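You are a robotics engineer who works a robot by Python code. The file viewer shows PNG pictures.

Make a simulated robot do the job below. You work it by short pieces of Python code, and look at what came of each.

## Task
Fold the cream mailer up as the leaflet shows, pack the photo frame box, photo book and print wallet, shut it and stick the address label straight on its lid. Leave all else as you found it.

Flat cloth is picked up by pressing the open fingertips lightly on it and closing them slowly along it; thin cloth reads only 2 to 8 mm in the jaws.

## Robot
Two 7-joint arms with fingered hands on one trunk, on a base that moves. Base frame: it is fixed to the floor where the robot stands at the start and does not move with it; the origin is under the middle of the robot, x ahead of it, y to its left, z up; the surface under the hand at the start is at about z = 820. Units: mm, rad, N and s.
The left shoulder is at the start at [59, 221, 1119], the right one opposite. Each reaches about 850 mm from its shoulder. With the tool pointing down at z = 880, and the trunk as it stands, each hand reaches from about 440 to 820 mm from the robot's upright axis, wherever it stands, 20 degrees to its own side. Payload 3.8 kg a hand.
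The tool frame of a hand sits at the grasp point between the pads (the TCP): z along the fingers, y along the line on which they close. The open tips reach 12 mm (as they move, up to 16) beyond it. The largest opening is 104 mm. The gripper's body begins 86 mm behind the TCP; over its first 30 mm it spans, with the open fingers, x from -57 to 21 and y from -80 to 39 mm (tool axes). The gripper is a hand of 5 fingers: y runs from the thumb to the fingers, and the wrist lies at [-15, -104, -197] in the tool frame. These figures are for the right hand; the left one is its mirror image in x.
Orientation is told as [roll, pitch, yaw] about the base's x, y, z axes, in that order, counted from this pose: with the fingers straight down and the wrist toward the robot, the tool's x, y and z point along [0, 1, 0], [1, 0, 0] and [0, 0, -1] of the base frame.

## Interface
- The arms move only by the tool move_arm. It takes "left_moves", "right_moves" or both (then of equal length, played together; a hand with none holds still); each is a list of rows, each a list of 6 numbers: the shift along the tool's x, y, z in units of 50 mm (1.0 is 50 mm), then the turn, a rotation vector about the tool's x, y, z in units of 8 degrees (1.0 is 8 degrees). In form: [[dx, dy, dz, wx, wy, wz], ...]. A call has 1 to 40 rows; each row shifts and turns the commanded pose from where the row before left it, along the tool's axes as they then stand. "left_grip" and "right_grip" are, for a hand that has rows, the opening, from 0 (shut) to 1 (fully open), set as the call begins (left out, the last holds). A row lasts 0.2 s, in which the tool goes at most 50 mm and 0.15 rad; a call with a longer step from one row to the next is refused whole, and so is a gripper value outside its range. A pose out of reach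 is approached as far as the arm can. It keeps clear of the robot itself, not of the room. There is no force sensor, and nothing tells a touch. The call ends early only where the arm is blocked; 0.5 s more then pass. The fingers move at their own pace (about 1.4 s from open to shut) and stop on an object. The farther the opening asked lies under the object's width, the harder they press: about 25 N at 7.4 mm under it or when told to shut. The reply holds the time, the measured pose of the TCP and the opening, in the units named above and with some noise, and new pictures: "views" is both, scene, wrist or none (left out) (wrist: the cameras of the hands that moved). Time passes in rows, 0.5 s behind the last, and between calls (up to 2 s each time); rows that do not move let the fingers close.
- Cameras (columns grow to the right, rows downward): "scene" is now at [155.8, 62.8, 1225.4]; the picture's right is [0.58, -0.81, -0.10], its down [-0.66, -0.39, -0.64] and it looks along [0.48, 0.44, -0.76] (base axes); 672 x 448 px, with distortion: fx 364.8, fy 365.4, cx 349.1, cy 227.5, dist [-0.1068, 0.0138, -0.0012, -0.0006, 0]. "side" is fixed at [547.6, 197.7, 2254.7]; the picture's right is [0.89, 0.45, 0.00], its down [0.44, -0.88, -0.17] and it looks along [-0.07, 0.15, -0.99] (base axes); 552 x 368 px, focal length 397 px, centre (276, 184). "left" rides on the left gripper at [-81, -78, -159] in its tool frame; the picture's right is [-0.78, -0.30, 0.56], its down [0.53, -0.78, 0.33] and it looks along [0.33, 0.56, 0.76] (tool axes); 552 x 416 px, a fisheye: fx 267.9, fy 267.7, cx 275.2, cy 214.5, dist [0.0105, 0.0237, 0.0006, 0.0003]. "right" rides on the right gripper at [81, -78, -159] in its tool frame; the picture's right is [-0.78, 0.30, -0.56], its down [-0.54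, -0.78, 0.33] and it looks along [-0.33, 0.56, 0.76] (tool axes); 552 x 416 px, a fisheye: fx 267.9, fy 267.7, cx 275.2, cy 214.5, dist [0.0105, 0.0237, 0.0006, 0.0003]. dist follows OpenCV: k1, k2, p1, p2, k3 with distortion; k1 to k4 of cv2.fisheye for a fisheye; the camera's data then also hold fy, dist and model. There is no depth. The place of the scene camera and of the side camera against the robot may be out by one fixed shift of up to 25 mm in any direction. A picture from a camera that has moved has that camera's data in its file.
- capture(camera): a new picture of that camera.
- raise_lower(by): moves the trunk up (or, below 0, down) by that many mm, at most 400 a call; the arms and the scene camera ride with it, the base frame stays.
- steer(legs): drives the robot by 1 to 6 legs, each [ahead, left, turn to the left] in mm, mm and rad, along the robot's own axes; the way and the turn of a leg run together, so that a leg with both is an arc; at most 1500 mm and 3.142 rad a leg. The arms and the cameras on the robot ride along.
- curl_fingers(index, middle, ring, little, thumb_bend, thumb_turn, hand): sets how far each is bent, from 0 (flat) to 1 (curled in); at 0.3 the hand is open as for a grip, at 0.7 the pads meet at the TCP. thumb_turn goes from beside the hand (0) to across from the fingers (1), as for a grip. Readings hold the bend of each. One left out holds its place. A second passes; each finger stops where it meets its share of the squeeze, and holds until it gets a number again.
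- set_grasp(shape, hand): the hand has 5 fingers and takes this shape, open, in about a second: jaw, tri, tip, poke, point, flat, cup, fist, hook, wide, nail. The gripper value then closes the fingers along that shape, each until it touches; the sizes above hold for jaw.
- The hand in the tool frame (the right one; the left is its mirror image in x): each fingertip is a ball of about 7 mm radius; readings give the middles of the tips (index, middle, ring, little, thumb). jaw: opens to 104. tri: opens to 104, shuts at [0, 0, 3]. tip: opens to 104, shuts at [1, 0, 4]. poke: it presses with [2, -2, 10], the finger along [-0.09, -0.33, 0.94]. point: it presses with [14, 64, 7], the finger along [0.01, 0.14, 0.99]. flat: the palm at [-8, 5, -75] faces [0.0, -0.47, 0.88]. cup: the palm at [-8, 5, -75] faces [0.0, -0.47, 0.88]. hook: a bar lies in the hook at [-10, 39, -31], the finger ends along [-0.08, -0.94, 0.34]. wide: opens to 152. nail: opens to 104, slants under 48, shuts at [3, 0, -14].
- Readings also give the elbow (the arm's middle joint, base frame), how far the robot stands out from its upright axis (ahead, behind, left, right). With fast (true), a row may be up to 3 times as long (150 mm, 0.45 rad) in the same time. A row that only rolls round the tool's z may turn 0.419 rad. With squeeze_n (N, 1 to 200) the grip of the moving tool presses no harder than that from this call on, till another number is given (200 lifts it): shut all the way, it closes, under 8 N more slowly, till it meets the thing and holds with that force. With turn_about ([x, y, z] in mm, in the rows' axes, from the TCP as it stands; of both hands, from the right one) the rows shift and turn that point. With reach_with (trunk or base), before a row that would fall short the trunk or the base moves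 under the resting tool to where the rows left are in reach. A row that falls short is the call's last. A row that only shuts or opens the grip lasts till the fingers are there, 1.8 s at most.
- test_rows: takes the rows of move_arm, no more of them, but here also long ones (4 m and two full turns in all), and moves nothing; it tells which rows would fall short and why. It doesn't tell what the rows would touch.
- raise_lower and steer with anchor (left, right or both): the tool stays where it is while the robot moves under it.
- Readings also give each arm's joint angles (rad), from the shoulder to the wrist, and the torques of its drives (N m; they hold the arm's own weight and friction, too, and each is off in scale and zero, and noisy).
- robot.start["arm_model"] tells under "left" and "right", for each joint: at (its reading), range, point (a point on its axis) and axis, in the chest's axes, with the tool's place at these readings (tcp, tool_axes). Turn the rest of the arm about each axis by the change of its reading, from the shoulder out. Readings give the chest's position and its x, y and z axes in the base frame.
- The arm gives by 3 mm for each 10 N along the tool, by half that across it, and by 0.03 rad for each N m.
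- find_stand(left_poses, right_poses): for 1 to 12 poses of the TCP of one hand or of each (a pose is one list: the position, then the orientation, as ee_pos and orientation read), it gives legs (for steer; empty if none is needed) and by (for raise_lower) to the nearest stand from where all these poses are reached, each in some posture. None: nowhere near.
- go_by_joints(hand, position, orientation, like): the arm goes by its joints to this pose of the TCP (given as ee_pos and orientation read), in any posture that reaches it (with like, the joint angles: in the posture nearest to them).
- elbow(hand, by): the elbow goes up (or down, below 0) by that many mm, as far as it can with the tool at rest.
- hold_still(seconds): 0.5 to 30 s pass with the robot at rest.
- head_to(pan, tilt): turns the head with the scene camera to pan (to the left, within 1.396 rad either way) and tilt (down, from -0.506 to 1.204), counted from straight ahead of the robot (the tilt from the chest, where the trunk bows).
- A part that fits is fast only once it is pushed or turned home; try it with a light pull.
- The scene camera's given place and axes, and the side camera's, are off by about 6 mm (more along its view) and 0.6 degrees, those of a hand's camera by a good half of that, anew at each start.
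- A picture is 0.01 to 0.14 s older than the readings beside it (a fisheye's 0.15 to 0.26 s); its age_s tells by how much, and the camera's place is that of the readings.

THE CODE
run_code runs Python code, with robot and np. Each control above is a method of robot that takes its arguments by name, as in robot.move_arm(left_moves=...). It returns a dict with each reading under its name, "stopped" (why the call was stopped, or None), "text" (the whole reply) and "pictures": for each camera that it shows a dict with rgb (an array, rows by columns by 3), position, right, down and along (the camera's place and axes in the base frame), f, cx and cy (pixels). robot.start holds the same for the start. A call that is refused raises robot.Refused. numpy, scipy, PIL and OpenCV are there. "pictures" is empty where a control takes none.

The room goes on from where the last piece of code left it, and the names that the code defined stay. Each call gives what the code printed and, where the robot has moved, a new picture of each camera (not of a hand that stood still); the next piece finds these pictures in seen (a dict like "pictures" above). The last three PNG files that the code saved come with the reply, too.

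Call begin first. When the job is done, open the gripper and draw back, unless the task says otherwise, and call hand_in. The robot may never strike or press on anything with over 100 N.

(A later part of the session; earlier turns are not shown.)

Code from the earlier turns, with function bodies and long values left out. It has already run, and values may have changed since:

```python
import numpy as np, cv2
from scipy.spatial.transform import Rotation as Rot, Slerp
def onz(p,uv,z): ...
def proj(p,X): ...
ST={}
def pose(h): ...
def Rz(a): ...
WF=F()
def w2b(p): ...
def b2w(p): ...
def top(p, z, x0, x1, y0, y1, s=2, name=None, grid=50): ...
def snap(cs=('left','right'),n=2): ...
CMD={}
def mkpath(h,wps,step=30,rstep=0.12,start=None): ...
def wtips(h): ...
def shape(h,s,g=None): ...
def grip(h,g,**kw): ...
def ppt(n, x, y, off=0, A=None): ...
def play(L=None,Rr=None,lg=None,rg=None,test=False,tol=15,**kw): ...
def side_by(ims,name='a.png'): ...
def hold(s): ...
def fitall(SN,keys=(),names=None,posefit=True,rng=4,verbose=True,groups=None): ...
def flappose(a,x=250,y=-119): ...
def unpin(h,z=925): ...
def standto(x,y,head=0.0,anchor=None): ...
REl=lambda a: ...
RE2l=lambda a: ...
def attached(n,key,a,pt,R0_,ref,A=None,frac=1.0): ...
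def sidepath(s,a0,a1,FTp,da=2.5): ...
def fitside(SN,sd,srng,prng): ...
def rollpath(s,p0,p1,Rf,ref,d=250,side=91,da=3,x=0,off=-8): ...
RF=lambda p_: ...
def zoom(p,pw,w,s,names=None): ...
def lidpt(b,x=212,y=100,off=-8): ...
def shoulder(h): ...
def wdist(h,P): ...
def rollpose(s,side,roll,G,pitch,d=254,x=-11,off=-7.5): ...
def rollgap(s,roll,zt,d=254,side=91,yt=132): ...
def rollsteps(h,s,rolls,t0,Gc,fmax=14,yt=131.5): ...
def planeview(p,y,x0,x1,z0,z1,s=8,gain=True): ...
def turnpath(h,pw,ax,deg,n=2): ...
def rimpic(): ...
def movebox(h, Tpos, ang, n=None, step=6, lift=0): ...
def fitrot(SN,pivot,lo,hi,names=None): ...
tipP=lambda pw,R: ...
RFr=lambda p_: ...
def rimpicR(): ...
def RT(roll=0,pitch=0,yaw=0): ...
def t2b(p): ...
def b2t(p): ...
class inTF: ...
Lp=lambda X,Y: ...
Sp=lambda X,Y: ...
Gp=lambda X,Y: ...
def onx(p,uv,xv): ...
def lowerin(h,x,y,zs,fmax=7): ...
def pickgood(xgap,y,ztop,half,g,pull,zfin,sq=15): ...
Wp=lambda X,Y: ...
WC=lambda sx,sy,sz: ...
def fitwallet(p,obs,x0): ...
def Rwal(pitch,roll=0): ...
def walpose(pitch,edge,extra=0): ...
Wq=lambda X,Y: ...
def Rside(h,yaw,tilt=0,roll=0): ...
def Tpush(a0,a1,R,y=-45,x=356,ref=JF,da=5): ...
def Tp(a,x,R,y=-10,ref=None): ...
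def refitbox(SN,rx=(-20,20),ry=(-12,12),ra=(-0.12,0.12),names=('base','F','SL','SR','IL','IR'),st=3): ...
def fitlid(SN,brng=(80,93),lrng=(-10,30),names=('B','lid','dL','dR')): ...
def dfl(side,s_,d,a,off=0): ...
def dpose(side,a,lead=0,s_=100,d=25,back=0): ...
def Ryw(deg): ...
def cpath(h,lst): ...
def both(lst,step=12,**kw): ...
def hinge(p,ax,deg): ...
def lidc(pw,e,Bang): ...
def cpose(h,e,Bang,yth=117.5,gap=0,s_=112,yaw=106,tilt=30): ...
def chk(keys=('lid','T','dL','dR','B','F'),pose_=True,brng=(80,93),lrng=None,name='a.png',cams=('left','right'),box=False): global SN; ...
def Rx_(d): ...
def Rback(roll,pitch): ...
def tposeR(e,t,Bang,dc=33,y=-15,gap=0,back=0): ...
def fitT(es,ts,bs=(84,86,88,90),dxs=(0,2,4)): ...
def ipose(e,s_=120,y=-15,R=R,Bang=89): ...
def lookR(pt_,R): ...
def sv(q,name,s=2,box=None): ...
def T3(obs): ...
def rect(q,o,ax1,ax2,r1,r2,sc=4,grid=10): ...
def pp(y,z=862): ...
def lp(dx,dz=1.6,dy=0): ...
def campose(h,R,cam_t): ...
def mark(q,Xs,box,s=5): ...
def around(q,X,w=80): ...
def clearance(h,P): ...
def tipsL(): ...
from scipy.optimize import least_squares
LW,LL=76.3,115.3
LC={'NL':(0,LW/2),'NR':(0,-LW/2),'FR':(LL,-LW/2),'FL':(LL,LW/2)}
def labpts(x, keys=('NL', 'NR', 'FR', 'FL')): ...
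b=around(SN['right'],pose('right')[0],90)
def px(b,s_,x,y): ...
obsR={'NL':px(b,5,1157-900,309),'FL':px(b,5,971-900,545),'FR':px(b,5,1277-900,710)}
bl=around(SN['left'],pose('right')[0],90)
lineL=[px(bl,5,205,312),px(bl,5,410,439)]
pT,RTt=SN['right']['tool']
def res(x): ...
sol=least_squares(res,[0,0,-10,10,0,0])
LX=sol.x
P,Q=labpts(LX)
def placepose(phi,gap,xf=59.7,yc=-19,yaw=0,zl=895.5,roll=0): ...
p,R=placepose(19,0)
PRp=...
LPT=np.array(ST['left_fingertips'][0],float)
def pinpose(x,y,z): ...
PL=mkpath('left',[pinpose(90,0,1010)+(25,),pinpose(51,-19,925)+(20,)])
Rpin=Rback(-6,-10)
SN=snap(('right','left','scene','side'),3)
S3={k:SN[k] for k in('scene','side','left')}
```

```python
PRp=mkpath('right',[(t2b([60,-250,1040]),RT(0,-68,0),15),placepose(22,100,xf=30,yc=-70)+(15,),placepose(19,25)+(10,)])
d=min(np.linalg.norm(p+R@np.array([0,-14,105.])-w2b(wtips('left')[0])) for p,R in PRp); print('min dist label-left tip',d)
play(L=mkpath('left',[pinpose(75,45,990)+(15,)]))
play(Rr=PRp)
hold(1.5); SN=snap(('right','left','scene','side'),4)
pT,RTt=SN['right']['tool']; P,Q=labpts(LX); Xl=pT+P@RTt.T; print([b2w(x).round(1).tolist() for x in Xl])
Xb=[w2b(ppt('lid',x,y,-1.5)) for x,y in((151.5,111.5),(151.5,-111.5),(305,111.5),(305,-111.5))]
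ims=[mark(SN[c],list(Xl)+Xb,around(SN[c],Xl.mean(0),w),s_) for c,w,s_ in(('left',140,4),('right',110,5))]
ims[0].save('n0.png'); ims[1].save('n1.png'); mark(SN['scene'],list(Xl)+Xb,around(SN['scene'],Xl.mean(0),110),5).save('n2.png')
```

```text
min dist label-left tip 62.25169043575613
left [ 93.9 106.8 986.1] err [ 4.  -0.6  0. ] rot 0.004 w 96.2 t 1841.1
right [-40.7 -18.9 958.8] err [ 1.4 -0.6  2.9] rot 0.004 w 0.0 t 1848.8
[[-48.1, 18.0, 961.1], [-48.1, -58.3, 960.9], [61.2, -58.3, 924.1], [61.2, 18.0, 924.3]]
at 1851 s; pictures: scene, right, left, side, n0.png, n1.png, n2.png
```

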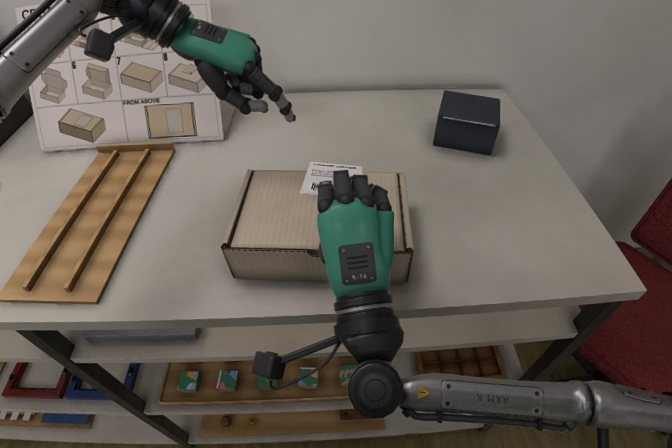

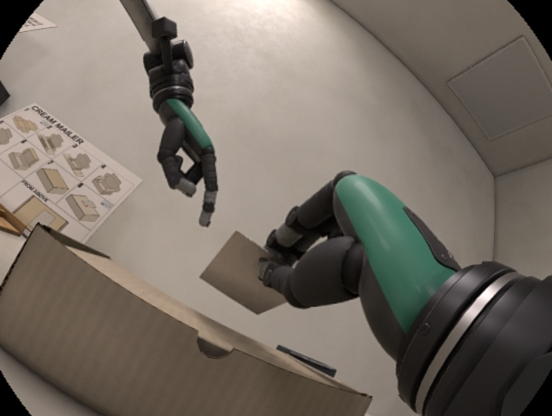

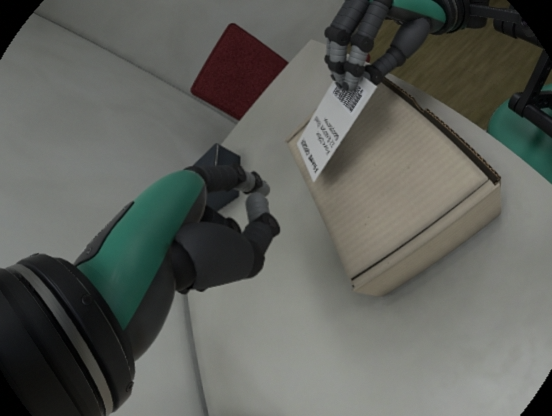

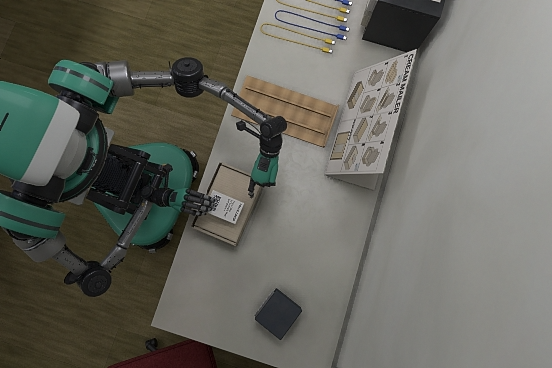

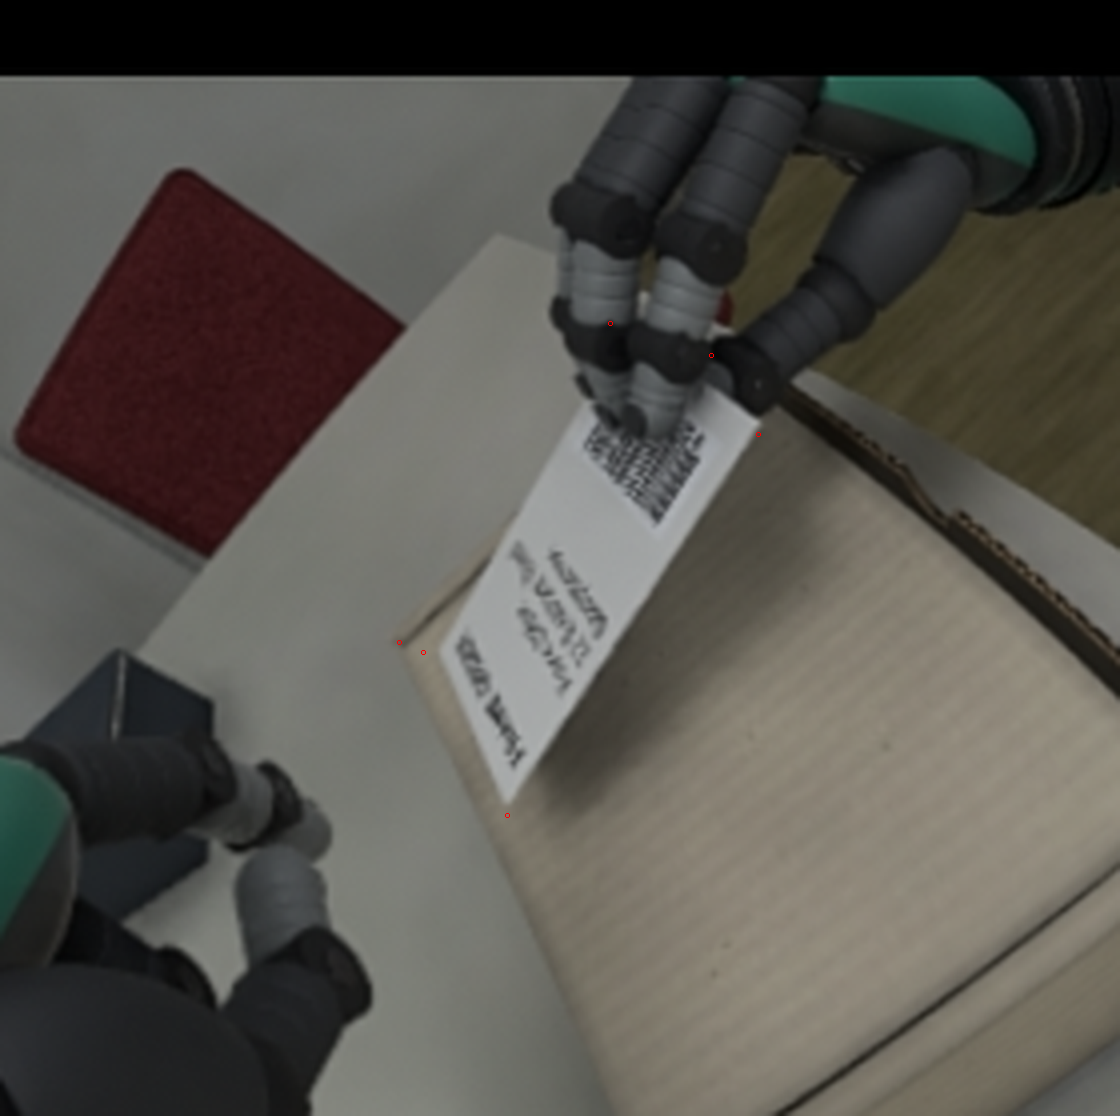

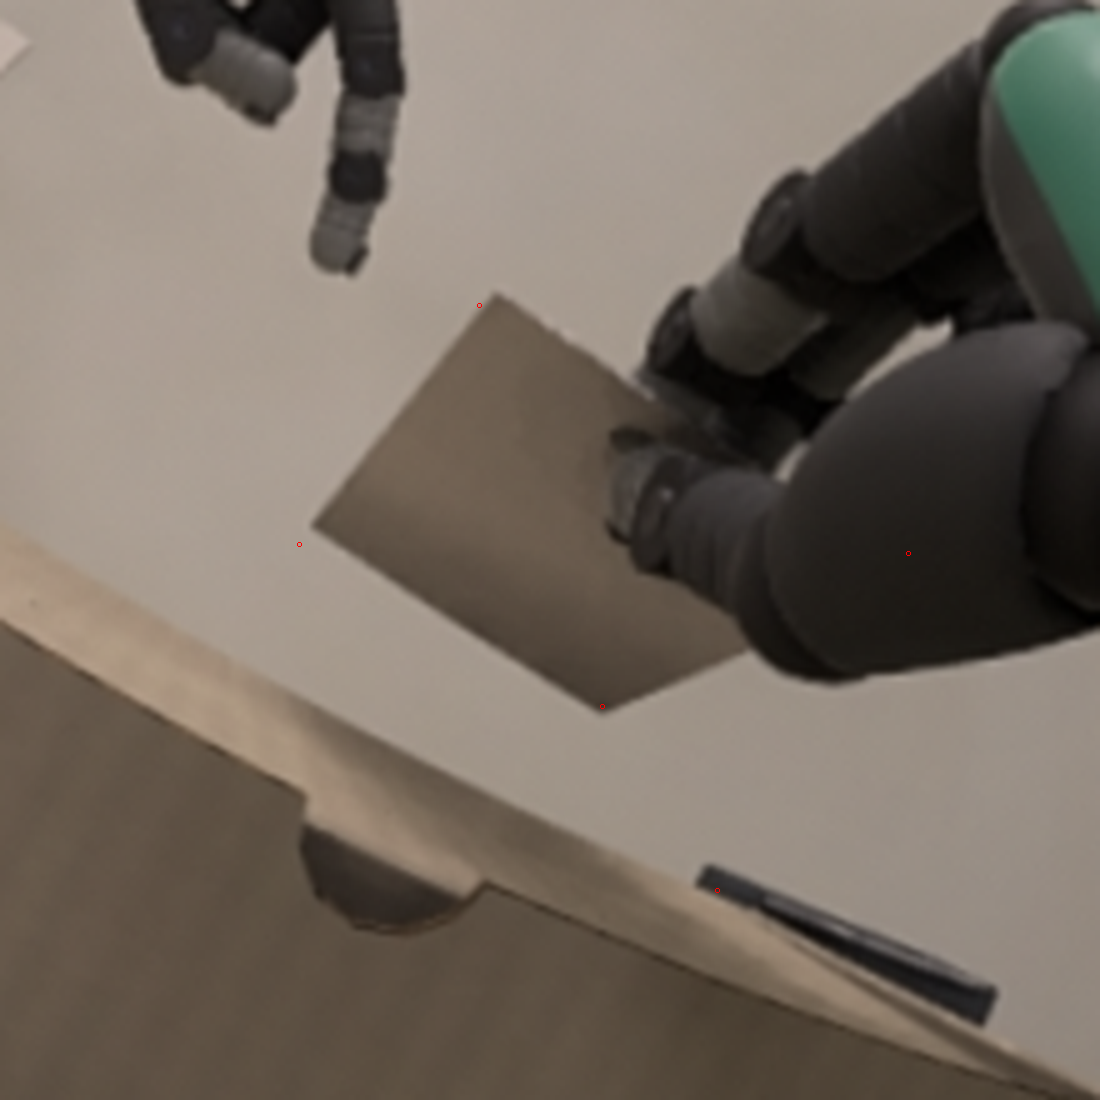

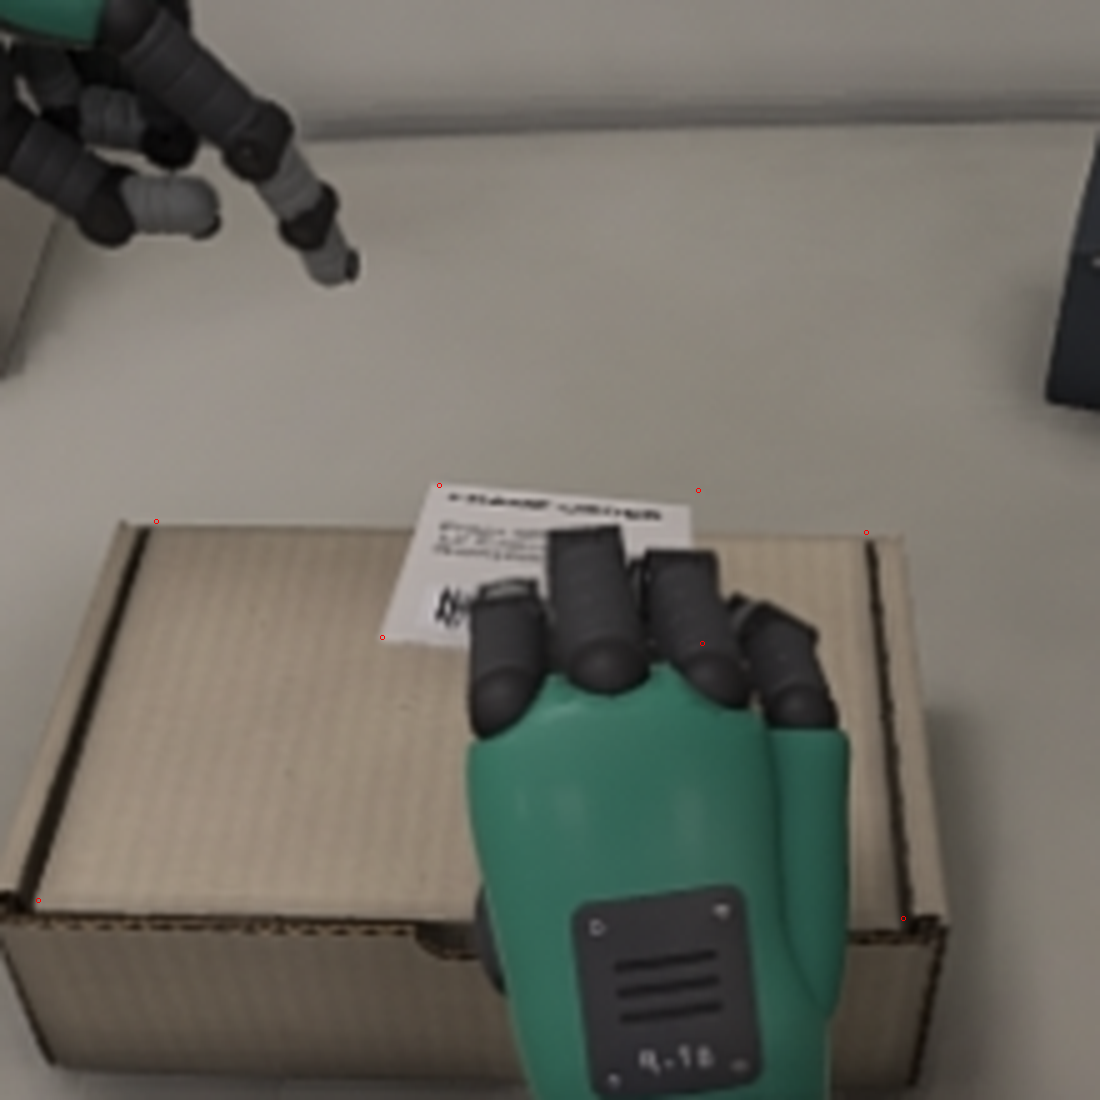

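```python
def fitlabel(obs,x0=None):
    pT,RTt=SN['right']['tool']; cams=[c for c in obs if c!='right']
    def res(x):
        r=[]
        for c,o in obs.items():
            off=np.zeros(2) if c=='right' else x[6+2*cams.index(c):8+2*cams.index(c)]
            for k,uv in o.items(): r+=list(proj(SN[c],pT+labpts(x,[k])[0]@RTt.T)[0]+off-uv)
        P,Q=labpts(x); r.append(1*(Q[:,2]@(np.array([0,-0.3,2.6])-x[:3])))
        r+=list(0.3*x[6:])
        return r
    sol=least_squares(res,np.r_[LX[:6] if x0 is None else x0,np.zeros(2*len(cams))]); print(sol.x.round(2).tolist(),'res',np.round(sol.fun,1).tolist())
    P,Q=labpts(sol.x); Qw=Rz(-WF.a)@RTt@Q
    print('corners',[b2w(x).round(1).tolist() for x in pT+P@RTt.T],'yaw,pitch,roll',Rot.from_matrix(Qw).as_euler('ZYX',degrees=True).round(2).tolist())
    return sol.x[:6]
c0=Xl.mean(0)
bL,bR,bS=around(SN['left'],c0,140),around(SN['right'],c0,110),around(SN['scene'],c0,110)
obs={'left':{'NL':px(bL,4,759,424),'FL':px(bL,4,507,803),'FR':px(bL,4,438,650)},
'right':{'NL':px(bR,5,497,291),'FL':px(bR,5,311,525),'FR':px(bR,5,603,714)},
'scene':{'NL':px(bS,5,382,643),'FL':px(bS,5,433,484),'FR':px(bS,5,691,507)}}
LX1=fitlabel(obs)
fitlabel({'right':obs['right']}); fitlabel({k:obs[k] for k in('right','left')}); fitlabel({k:obs[k] for k in('right','scene')})
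print(ST['right_fingertips'])
```

```text
[-0.48, 0.23, -9.16, 5.87, -8.68, 8.47, 2.16, -0.08, -1.14, 2.19] res [0.3, -0.8, -0.5, 0.8, -0.0, -0.0, 0.1, 0.1, 0.0, 0.4, -0.1, -0.3, -0.4, -0.4, 0.1, 0.1, 0.4, 0.0, 0.5, 0.6, -0.0, -0.3, 0.7]
corners [[-48.9, 16.7, 964.0], [-50.2, -59.4, 958.2], [59.6, -58.5, 922.9], [60.9, 17.5, 928.7]] yaw,pitch,roll [0.43, 17.82, 4.57]
[-0.55, 0.48, -8.38, 5.82, -8.82, 8.92] res [0.0, -0.1, 0.3, 0.2, -0.3, -0.2, 0.1]
corners [[-47.9, 16.8, 964.3], [-49.5, -59.3, 958.0], [60.2, -58.7, 922.8], [61.9, 17.3, 929.1]] yaw,pitch,roll [0.31, 17.81, 4.98]
[-0.41, 0.45, -8.91, 5.97, -8.83, 8.52, 2.37, -0.18] res [-0.0, -0.1, 0.1, 0.5, -0.0, -0.2, 0.2, -0.7, -0.5, 0.8, 0.1, -0.1, 0.3, 0.7, -0.1]
corners [[-48.5, 16.8, 964.1], [-50.0, -59.2, 958.4], [59.7, -58.7, 922.9], [61.2, 17.4, 928.7]] yaw,pitch,roll [0.27, 17.92, 4.57]
[-0.51, 0.22, -9.15, 5.78, -8.6, 8.59, -1.08, 2.27] res [0.3, 0.0, 0.0, 0.2, -0.3, -0.4, -0.3, -0.3, 0.1, 0.1, 0.4, 0.1, 0.5, -0.3, 0.7]
corners [[-48.9, 16.7, 964.1], [-50.1, -59.4, 958.1], [59.7, -58.4, 923.0], [60.9, 17.7, 928.9]] yaw,pitch,roll [0.52, 17.74, 4.71]
[[5.1, 4.9, 5.0], [-10.9, 2.9, 4.2], [-27.1, 0.9, -0.9], [-43.1, 2.0, -13.0], [-0.4, -5.9, 2.1]]
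at 1851 s; pictures: none, as the robot has not moved
```

```python
LX=LX1.copy()
o0,a0=WF.o.copy(),WF.a
for cs in (('left',),('scene',),('side',),('left','scene','side')):
    WF.o,WF.a=o0.copy(),a0; fitall({k:SN[k] for k in cs},[],names=['F','lid','SL','SR'],posefit=True,rng=2)
play(Rr=mkpath('right',[placepose(19,22,xf=58.3)+(5,),placepose(19,6,xf=58.3)+(4,)],rstep=0.03))
hold(1); SN=snap(('right','left','scene','side'),4)
def showlab(tag='n'):
    global c0,bL,bR,bS
    pT,RTt=SN['right']['tool']; P,Q=labpts(LX); Xl=pT+P@RTt.T; print([b2w(x).round(1).tolist() for x in Xl])
    Xb=[w2b(ppt('lid',x,y,-1.5)) for x,y in((151.5,111.5),(151.5,-111.5),(305,111.5),(305,-111.5))]
    c0=Xl.mean(0); bL,bR,bS=around(SN['left'],c0,100),around(SN['right'],c0,80),around(SN['scene'],c0,70)
    for i,(c,b,s_) in enumerate((('left',bL,4),('right',bR,5),('scene',bS,6))): mark(SN[c],list(Xl)+Xb,b,s_).save('%s%d.png'%(tag,i))
showlab()
```

```text
fit 0.47->0.56 d [1.8 1.2] -0.001 {} T [-57.3  -2.7] -0.087
fit 0.68->0.69 d [-1.2  0.2] 0.000 {} T [-60.4  -3.4] -0.086
fit 0.52->0.66 d [-0.2  4.2] -0.018 {} T [-59.1   0.5] -0.103
fit 1.67->1.75 d [0.5 1. ] 0.003 {} T [-58.6  -2.8] -0.083
right [-39.3 -17.3 939. ] err [ 2.8 -0.2  2.4] rot 0.006 w 0.0 t 1852.6
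[[-48.0, 19.1, 941.0], [-47.7, -57.2, 941.0], [61.4, -56.9, 903.8], [61.1, 19.4, 903.8]]
at 1854 s; pictures: scene, right, side, n0.png, n1.png, n2.png
```

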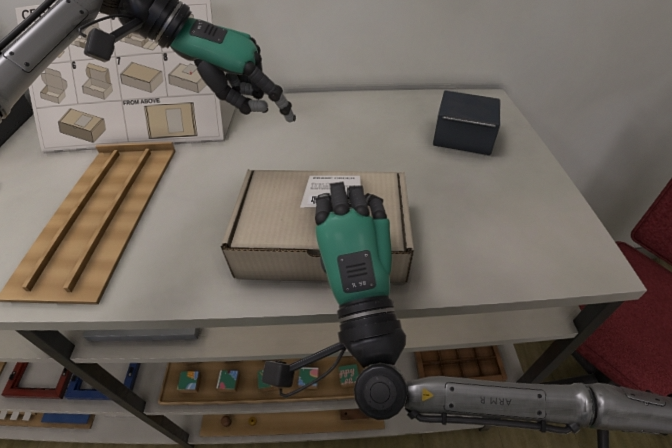

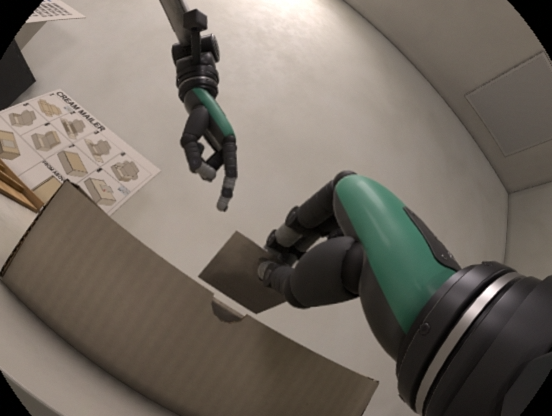

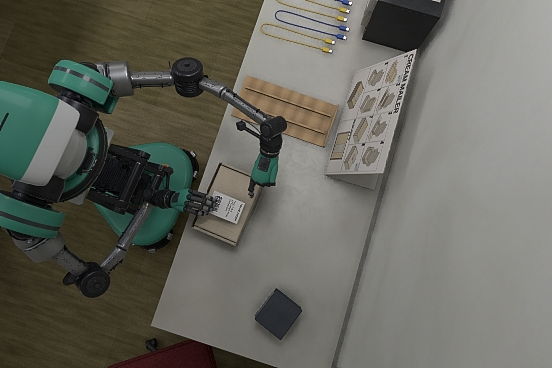

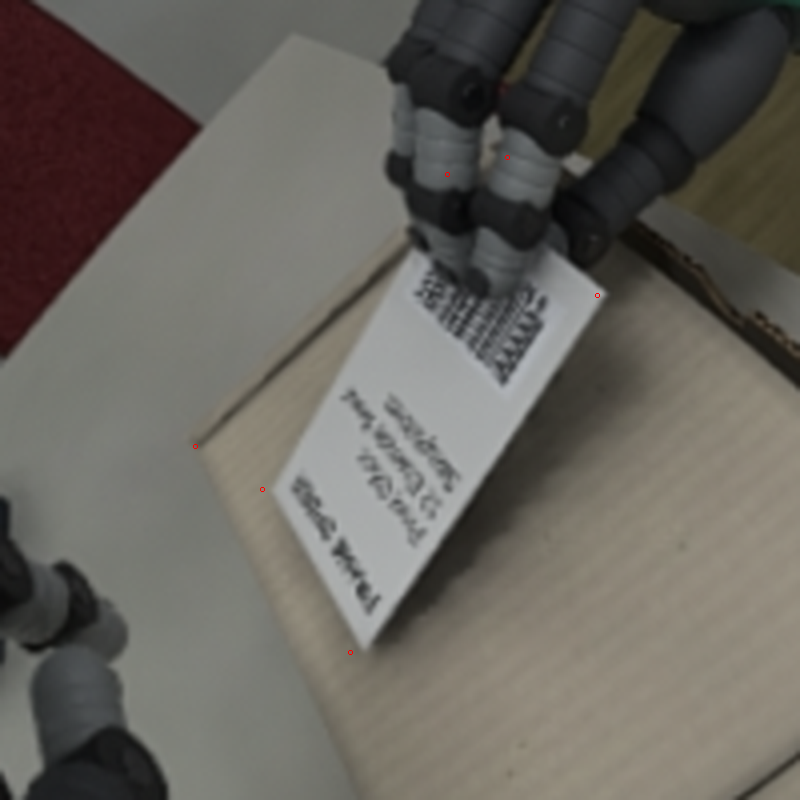

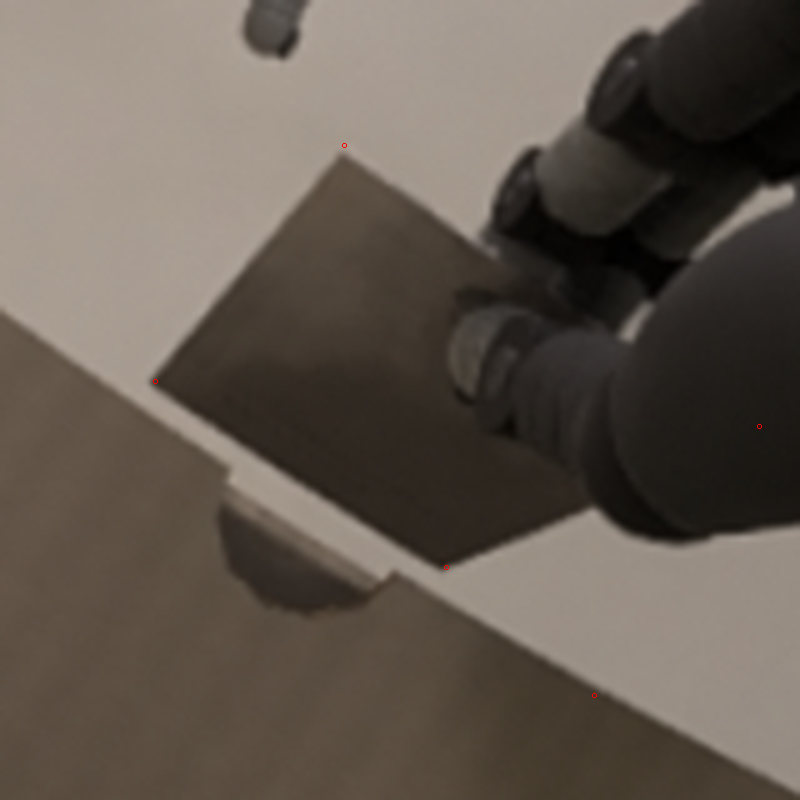

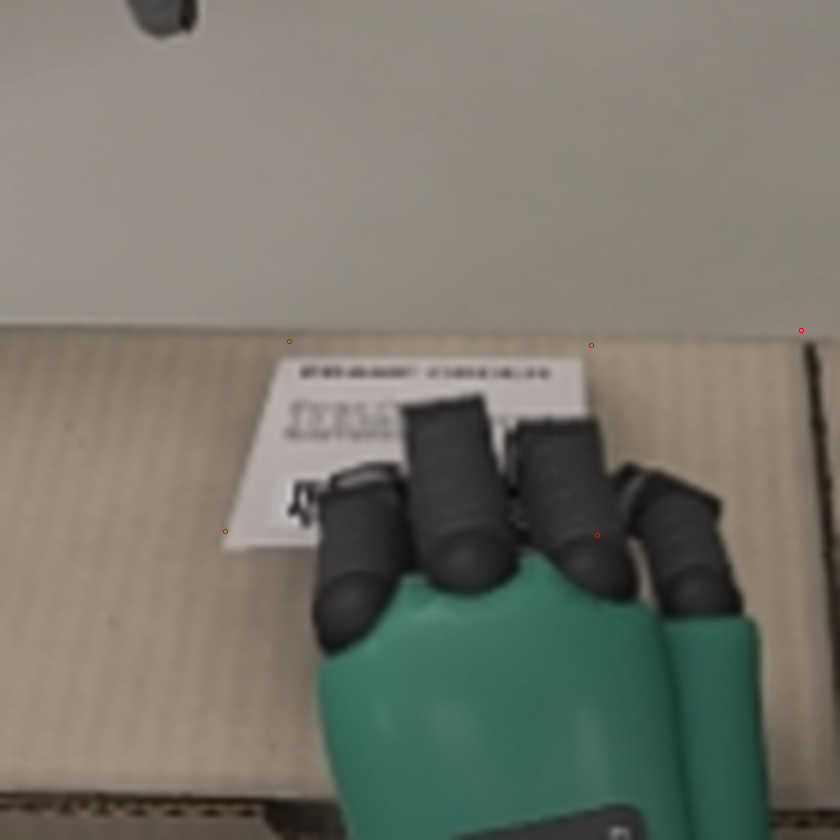

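```python
play(Rr=mkpath('right',[placepose(19,-4.3,xf=59.3,yc=-19.5)+(1.5,)]))
play(L=mkpath('left',[pinpose(55,-19,945)+(12,),pinpose(50,-19,914)+(6,)]))
hold(1); SN=snap(('right','left','scene','side'),4)
showlab(); print(wtips('left')[[0,4]],wtips('right')[[0,4]])
```

```text
right [-39.1 -18.5 927.1] err [ 2.  -0.9  0.8] rot 0.006 w 0.0 t 1855.7
left [ 67.3  43.2 909.1] err [ 2.3 -0.2 -1. ] rot 0.004 w 96.2 t 1858.7
[[-49.0, 16.8, 929.7], [-49.1, -59.5, 929.8], [60.1, -59.8, 892.8], [60.2, 16.5, 892.7]]
[[ 52.1 -18.7 913.2]
 [ 43.9  15.2 935.4]] [[-36.8 -11.6 930.2]
 [-39.5 -20.4 921.2]]
at 1860 s; pictures: scene, right, left, side, n0.png, n1.png, n2.png
```

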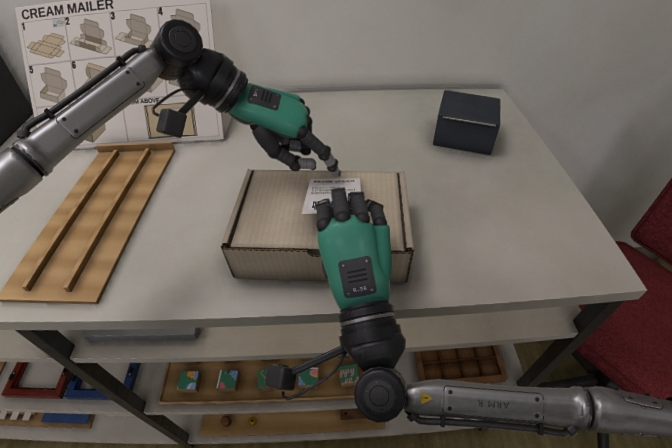

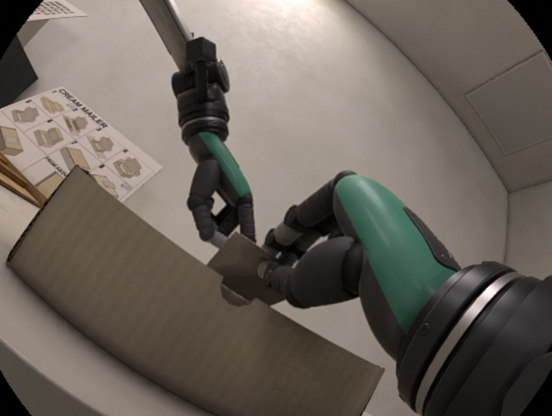

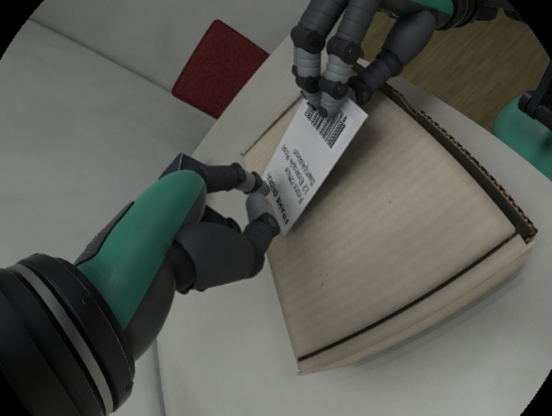

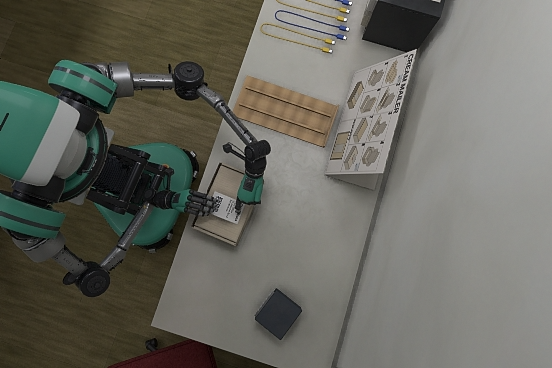

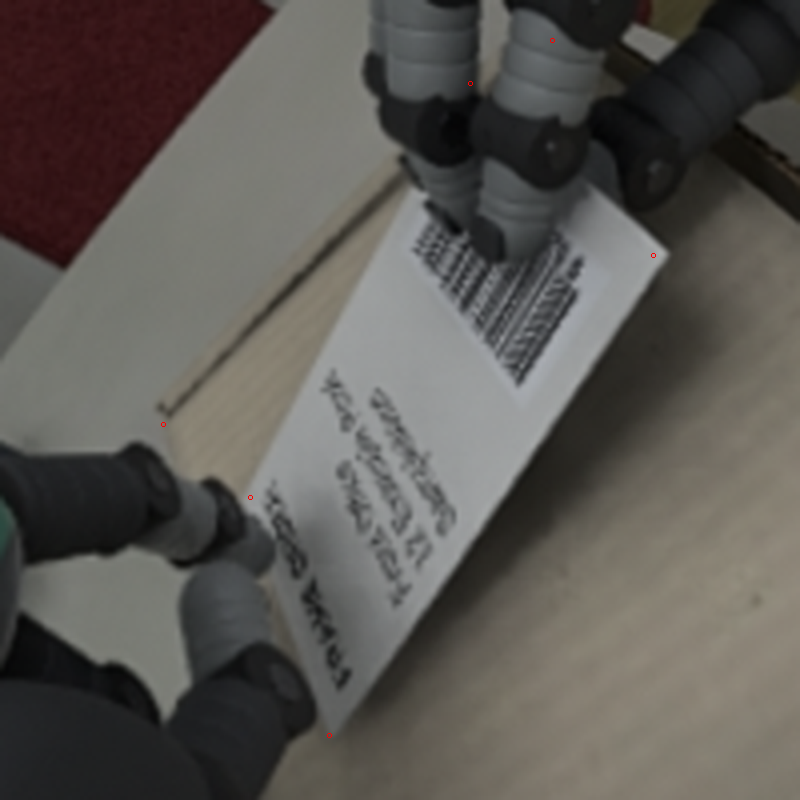

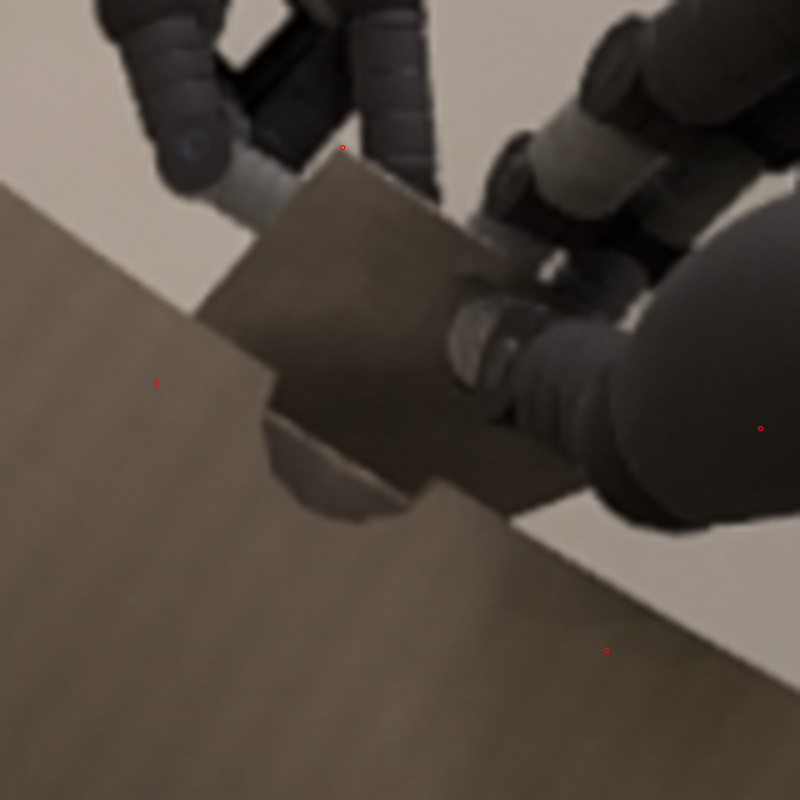

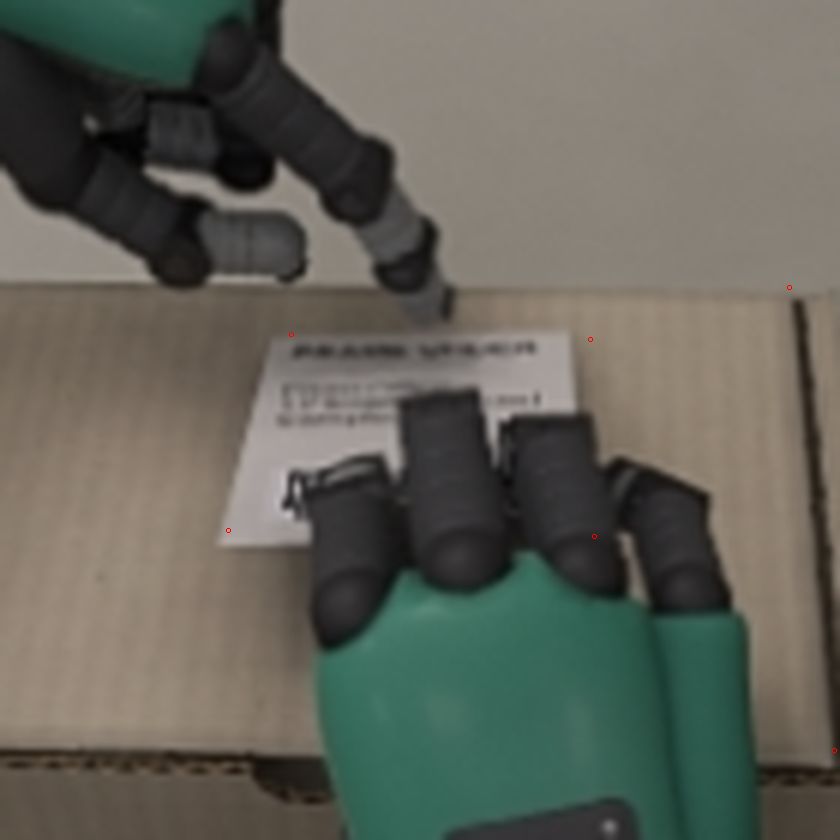

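```python
obs={'left':{'NL':px(bL,4,668,254),'FL':px(bL,4,333,737)},'right':{'NL':px(bR,5,340,148)},
'scene':{'NL':px(bS,6,219,546),'FL':px(bS,6,273,338),'FR':px(bS,6,570,329)}}
fitlabel(obs)
for c in('left','scene'):
    print(c,{k:b2w(onz(SN[c],uv,894.7)).round(1).tolist() for k,uv in obs[c].items() if k[0]=='F'})
print('lid back edge scene',[b2w(onz(SN['scene'],px(bS,6,*u),895.8)).round(1).tolist() for u in((0,283),(798,295))])
def topv(q,z,xr=(-100,100),yr=(-135,135),sc=4,grid=20):
    return rect(q,w2b([0,0,z]),Rz(WF.a)@np.array([0,-1.,0]),Rz(WF.a)@np.array([1.,0,0]),(-yr[1],-yr[0]),xr,sc,grid)
topv(SN['scene'],895,(0,100)).save('n0.png'); topv(SN['left'],895,(0,100)).save('n1.png')
```

```text
[-0.1, 0.6, -9.95, 4.72, -7.81, 5.89, 0.62, 0.16, -1.51, 1.01] res [-0.0, -0.4, -0.1, 0.3, -0.1, 0.2, -0.3, -0.1, -0.0, 0.1, 0.5, -0.0, 0.0, 0.2, 0.0, -0.5, 0.3]
corners [[-50.8, 17.1, 928.8], [-48.8, -59.2, 931.8], [61.1, -57.7, 897.2], [59.2, 18.5, 894.2]] yaw,pitch,roll [0.76, 17.47, -2.36]
left {'FL': [[58.1, 19.3, 894.7]]}
scene {'FL': [[56.3, 20.5, 894.7]], 'FR': [[61.6, -54.7, 894.7]]}
lid back edge scene [[[76.1, 94.1, 895.8]], [[75.7, -113.5, 895.8]]]
at 1860 s; pictures: n0.png, n1.png
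```

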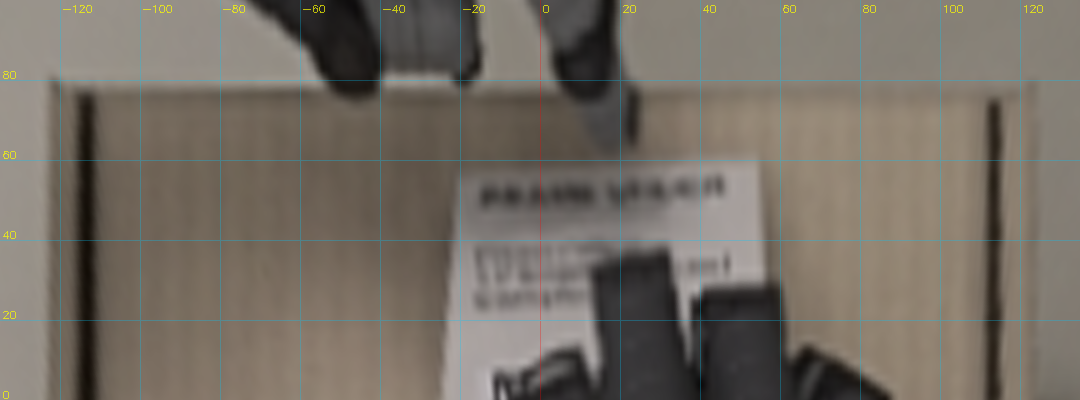

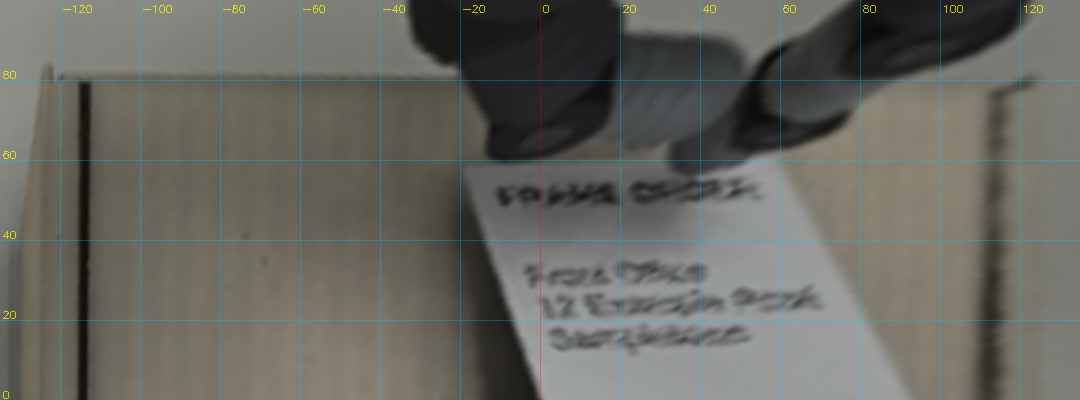

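```python
FLw=np.array([59.2,18.5,894.4]); ax=np.array([np.cos(np.radians(17.5)),0,-np.sin(np.radians(17.5))])
P1=turnpath('right',FLw,ax,2.4,2)
play(Rr=P1); play(Rr=turnpath('right',FLw,(0,0,1),-0.6,1))
# pin 9 mm from the far edge: ball centre 2.1 mm beyond the contact point
play(L=mkpath('left',[pinpose(50,-19,904)+(3,),pinpose(50,-19,900.5)+(1,)]))
hold(1); SN=snap(('right','left','scene','side'),4)
print(wtips('left')[0], ST['right_fingertips'])
topv(SN['scene'],895,(0,100)).save('n0.png'); topv(SN['left'],895,(0,100)).save('n1.png')
mark(SN['left'],[pose('left')[0]],bL,4).save('n2.png')
```

```text
right [-39.5 -18.  927.9] err [ 2.1 -0.4  3. ] rot 0.004 w 0.0 t 1861.1
right [-40.  -16.3 926. ] err [1.9 0.2 1.1] rot 0.004 w 0.0 t 1861.8
left [ 68.8  43.3 899.8] err [ 3.8 -0.2  3.2] rot 0.010 w 0.0 t 1863.9
[ 51.5 -18.3 904.3] [[6.8, 4.6, 4.0], [-10.5, 3.8, 3.8], [-26.6, 2.0, -0.5], [-43.1, 2.0, -13.0], [-0.4, -5.9, 2.1]]
at 1865 s; pictures: scene, right, left, side, n0.png, n1.png, n2.png
```

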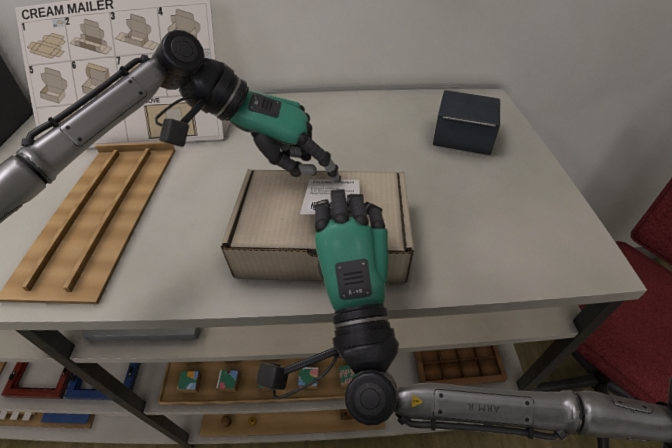

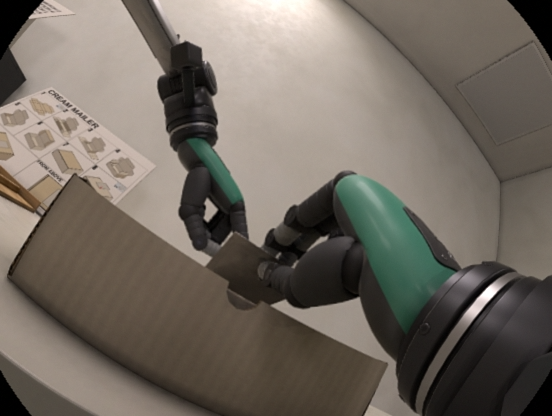

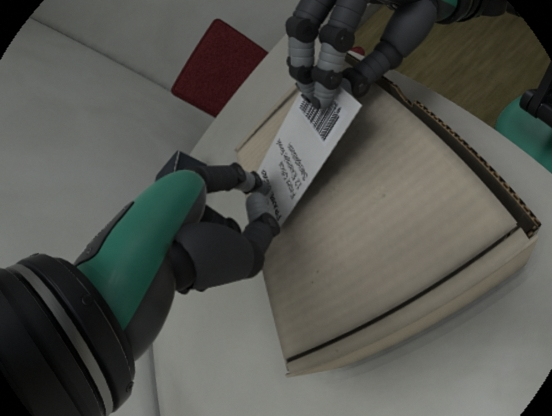

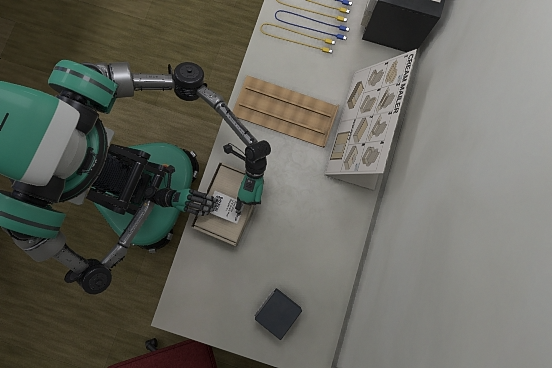

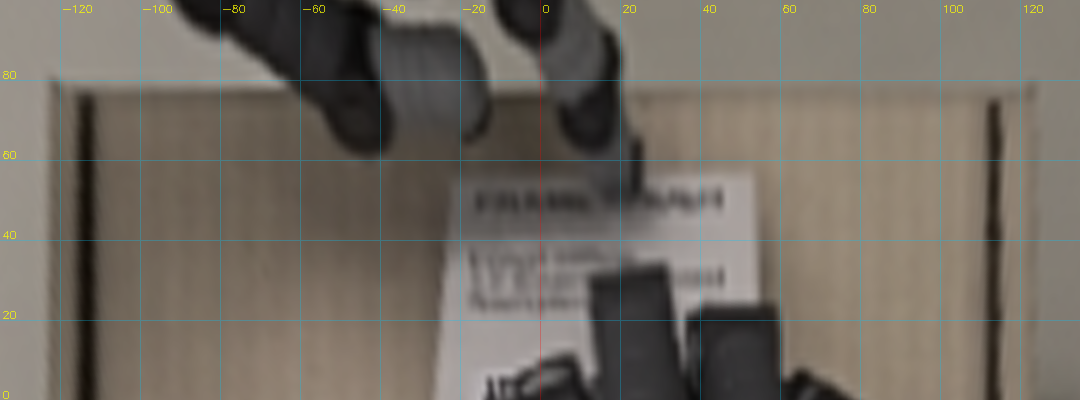

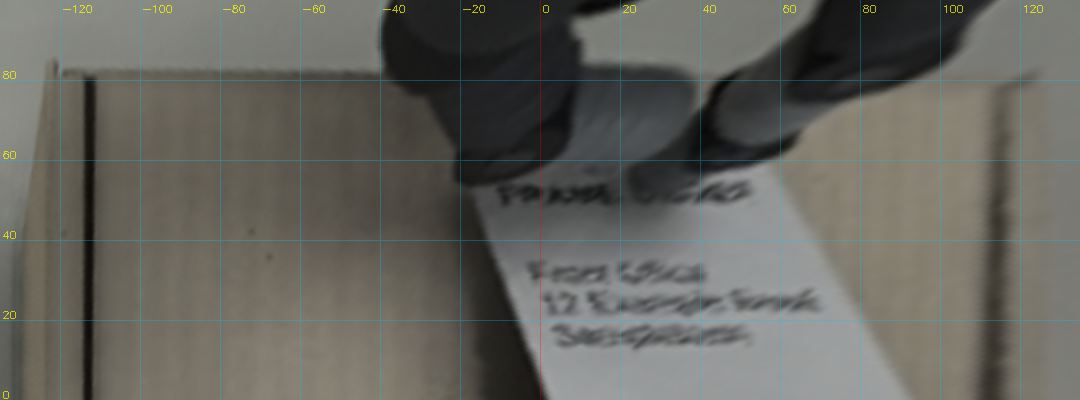

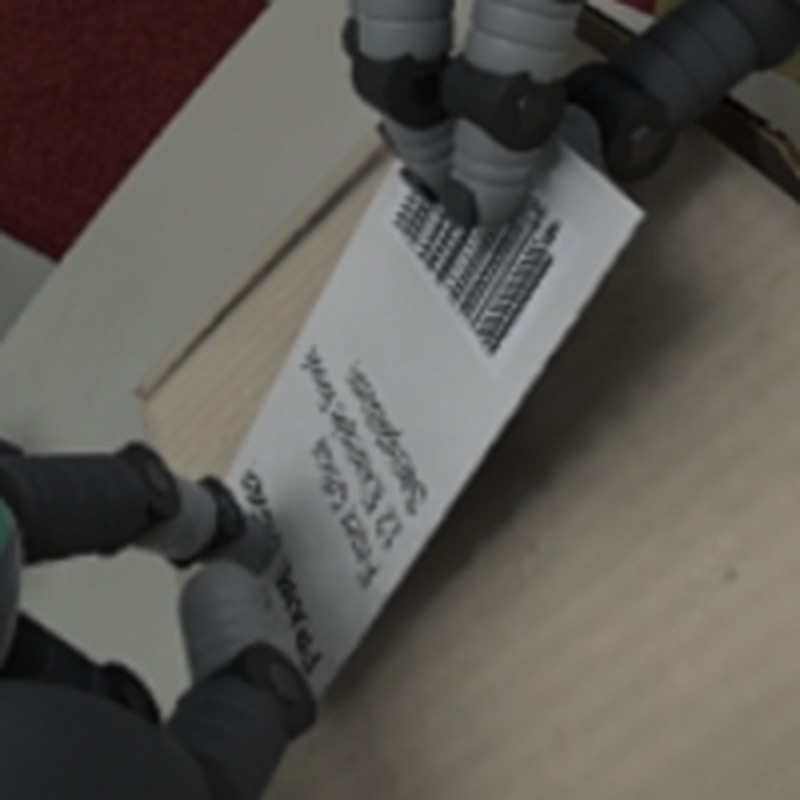

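```python
grip('right',0.07); hold(0.7)
tt=np.array(ST['right_fingertips'][4]); print(ST['right_fingertips'], wtips('right')[4])
c=b2w(CMD['right'][0]+CMD['right'][1]@tt)
play(Rr=turnpath('right',c,(0,1,0),17,7),rg=0.11)
hold(0.5); tz=np.mean([ (hold(0.5),wtips('right')[4])[1] for i in range(3)],0); print('thumb',tz)
p,R=CMD['right']
play(Rr=mkpath('right',[(p+Rz(WF.a)@np.array([-4,0,904.5-tz[2]]),R,1.5)]))
hold(0.7); SN=snap(('right','left','scene','side'),4)
print(wtips('left')[0], wtips('right')[[0,4]])
topv(SN['scene'],895,(-40,100)).save('n0.png'); mark(SN['left'],[pose('left')[0]],bL,4).save('n1.png')
```

```text
[[5.8, 9.4, 4.1], [-11.1, 7.7, 4.1], [-27.8, 6.4, -0.1], [-42.5, 5.5, -12.8], [-0.5, -11.1, 1.6]] [-40.8 -19.2 915.7]
right [-35.1 -16.  926. ] err [3.6 0.5 1.8] rot 0.010 w 13.8 t 1869.5
thumb [-39.8 -16.6 911.5]
right [-40.1 -17.1 917.8] err [ 2.6 -0.6  0.6] rot 0.012 w 13.3 t 1873.1
[ 50.9 -18.1 902.1] [[-31.1  -8.7 927.9]
 [-44.6 -17.6 903.6]]
at 1874 s; pictures: scene, right, side, n0.png, n1.png
```

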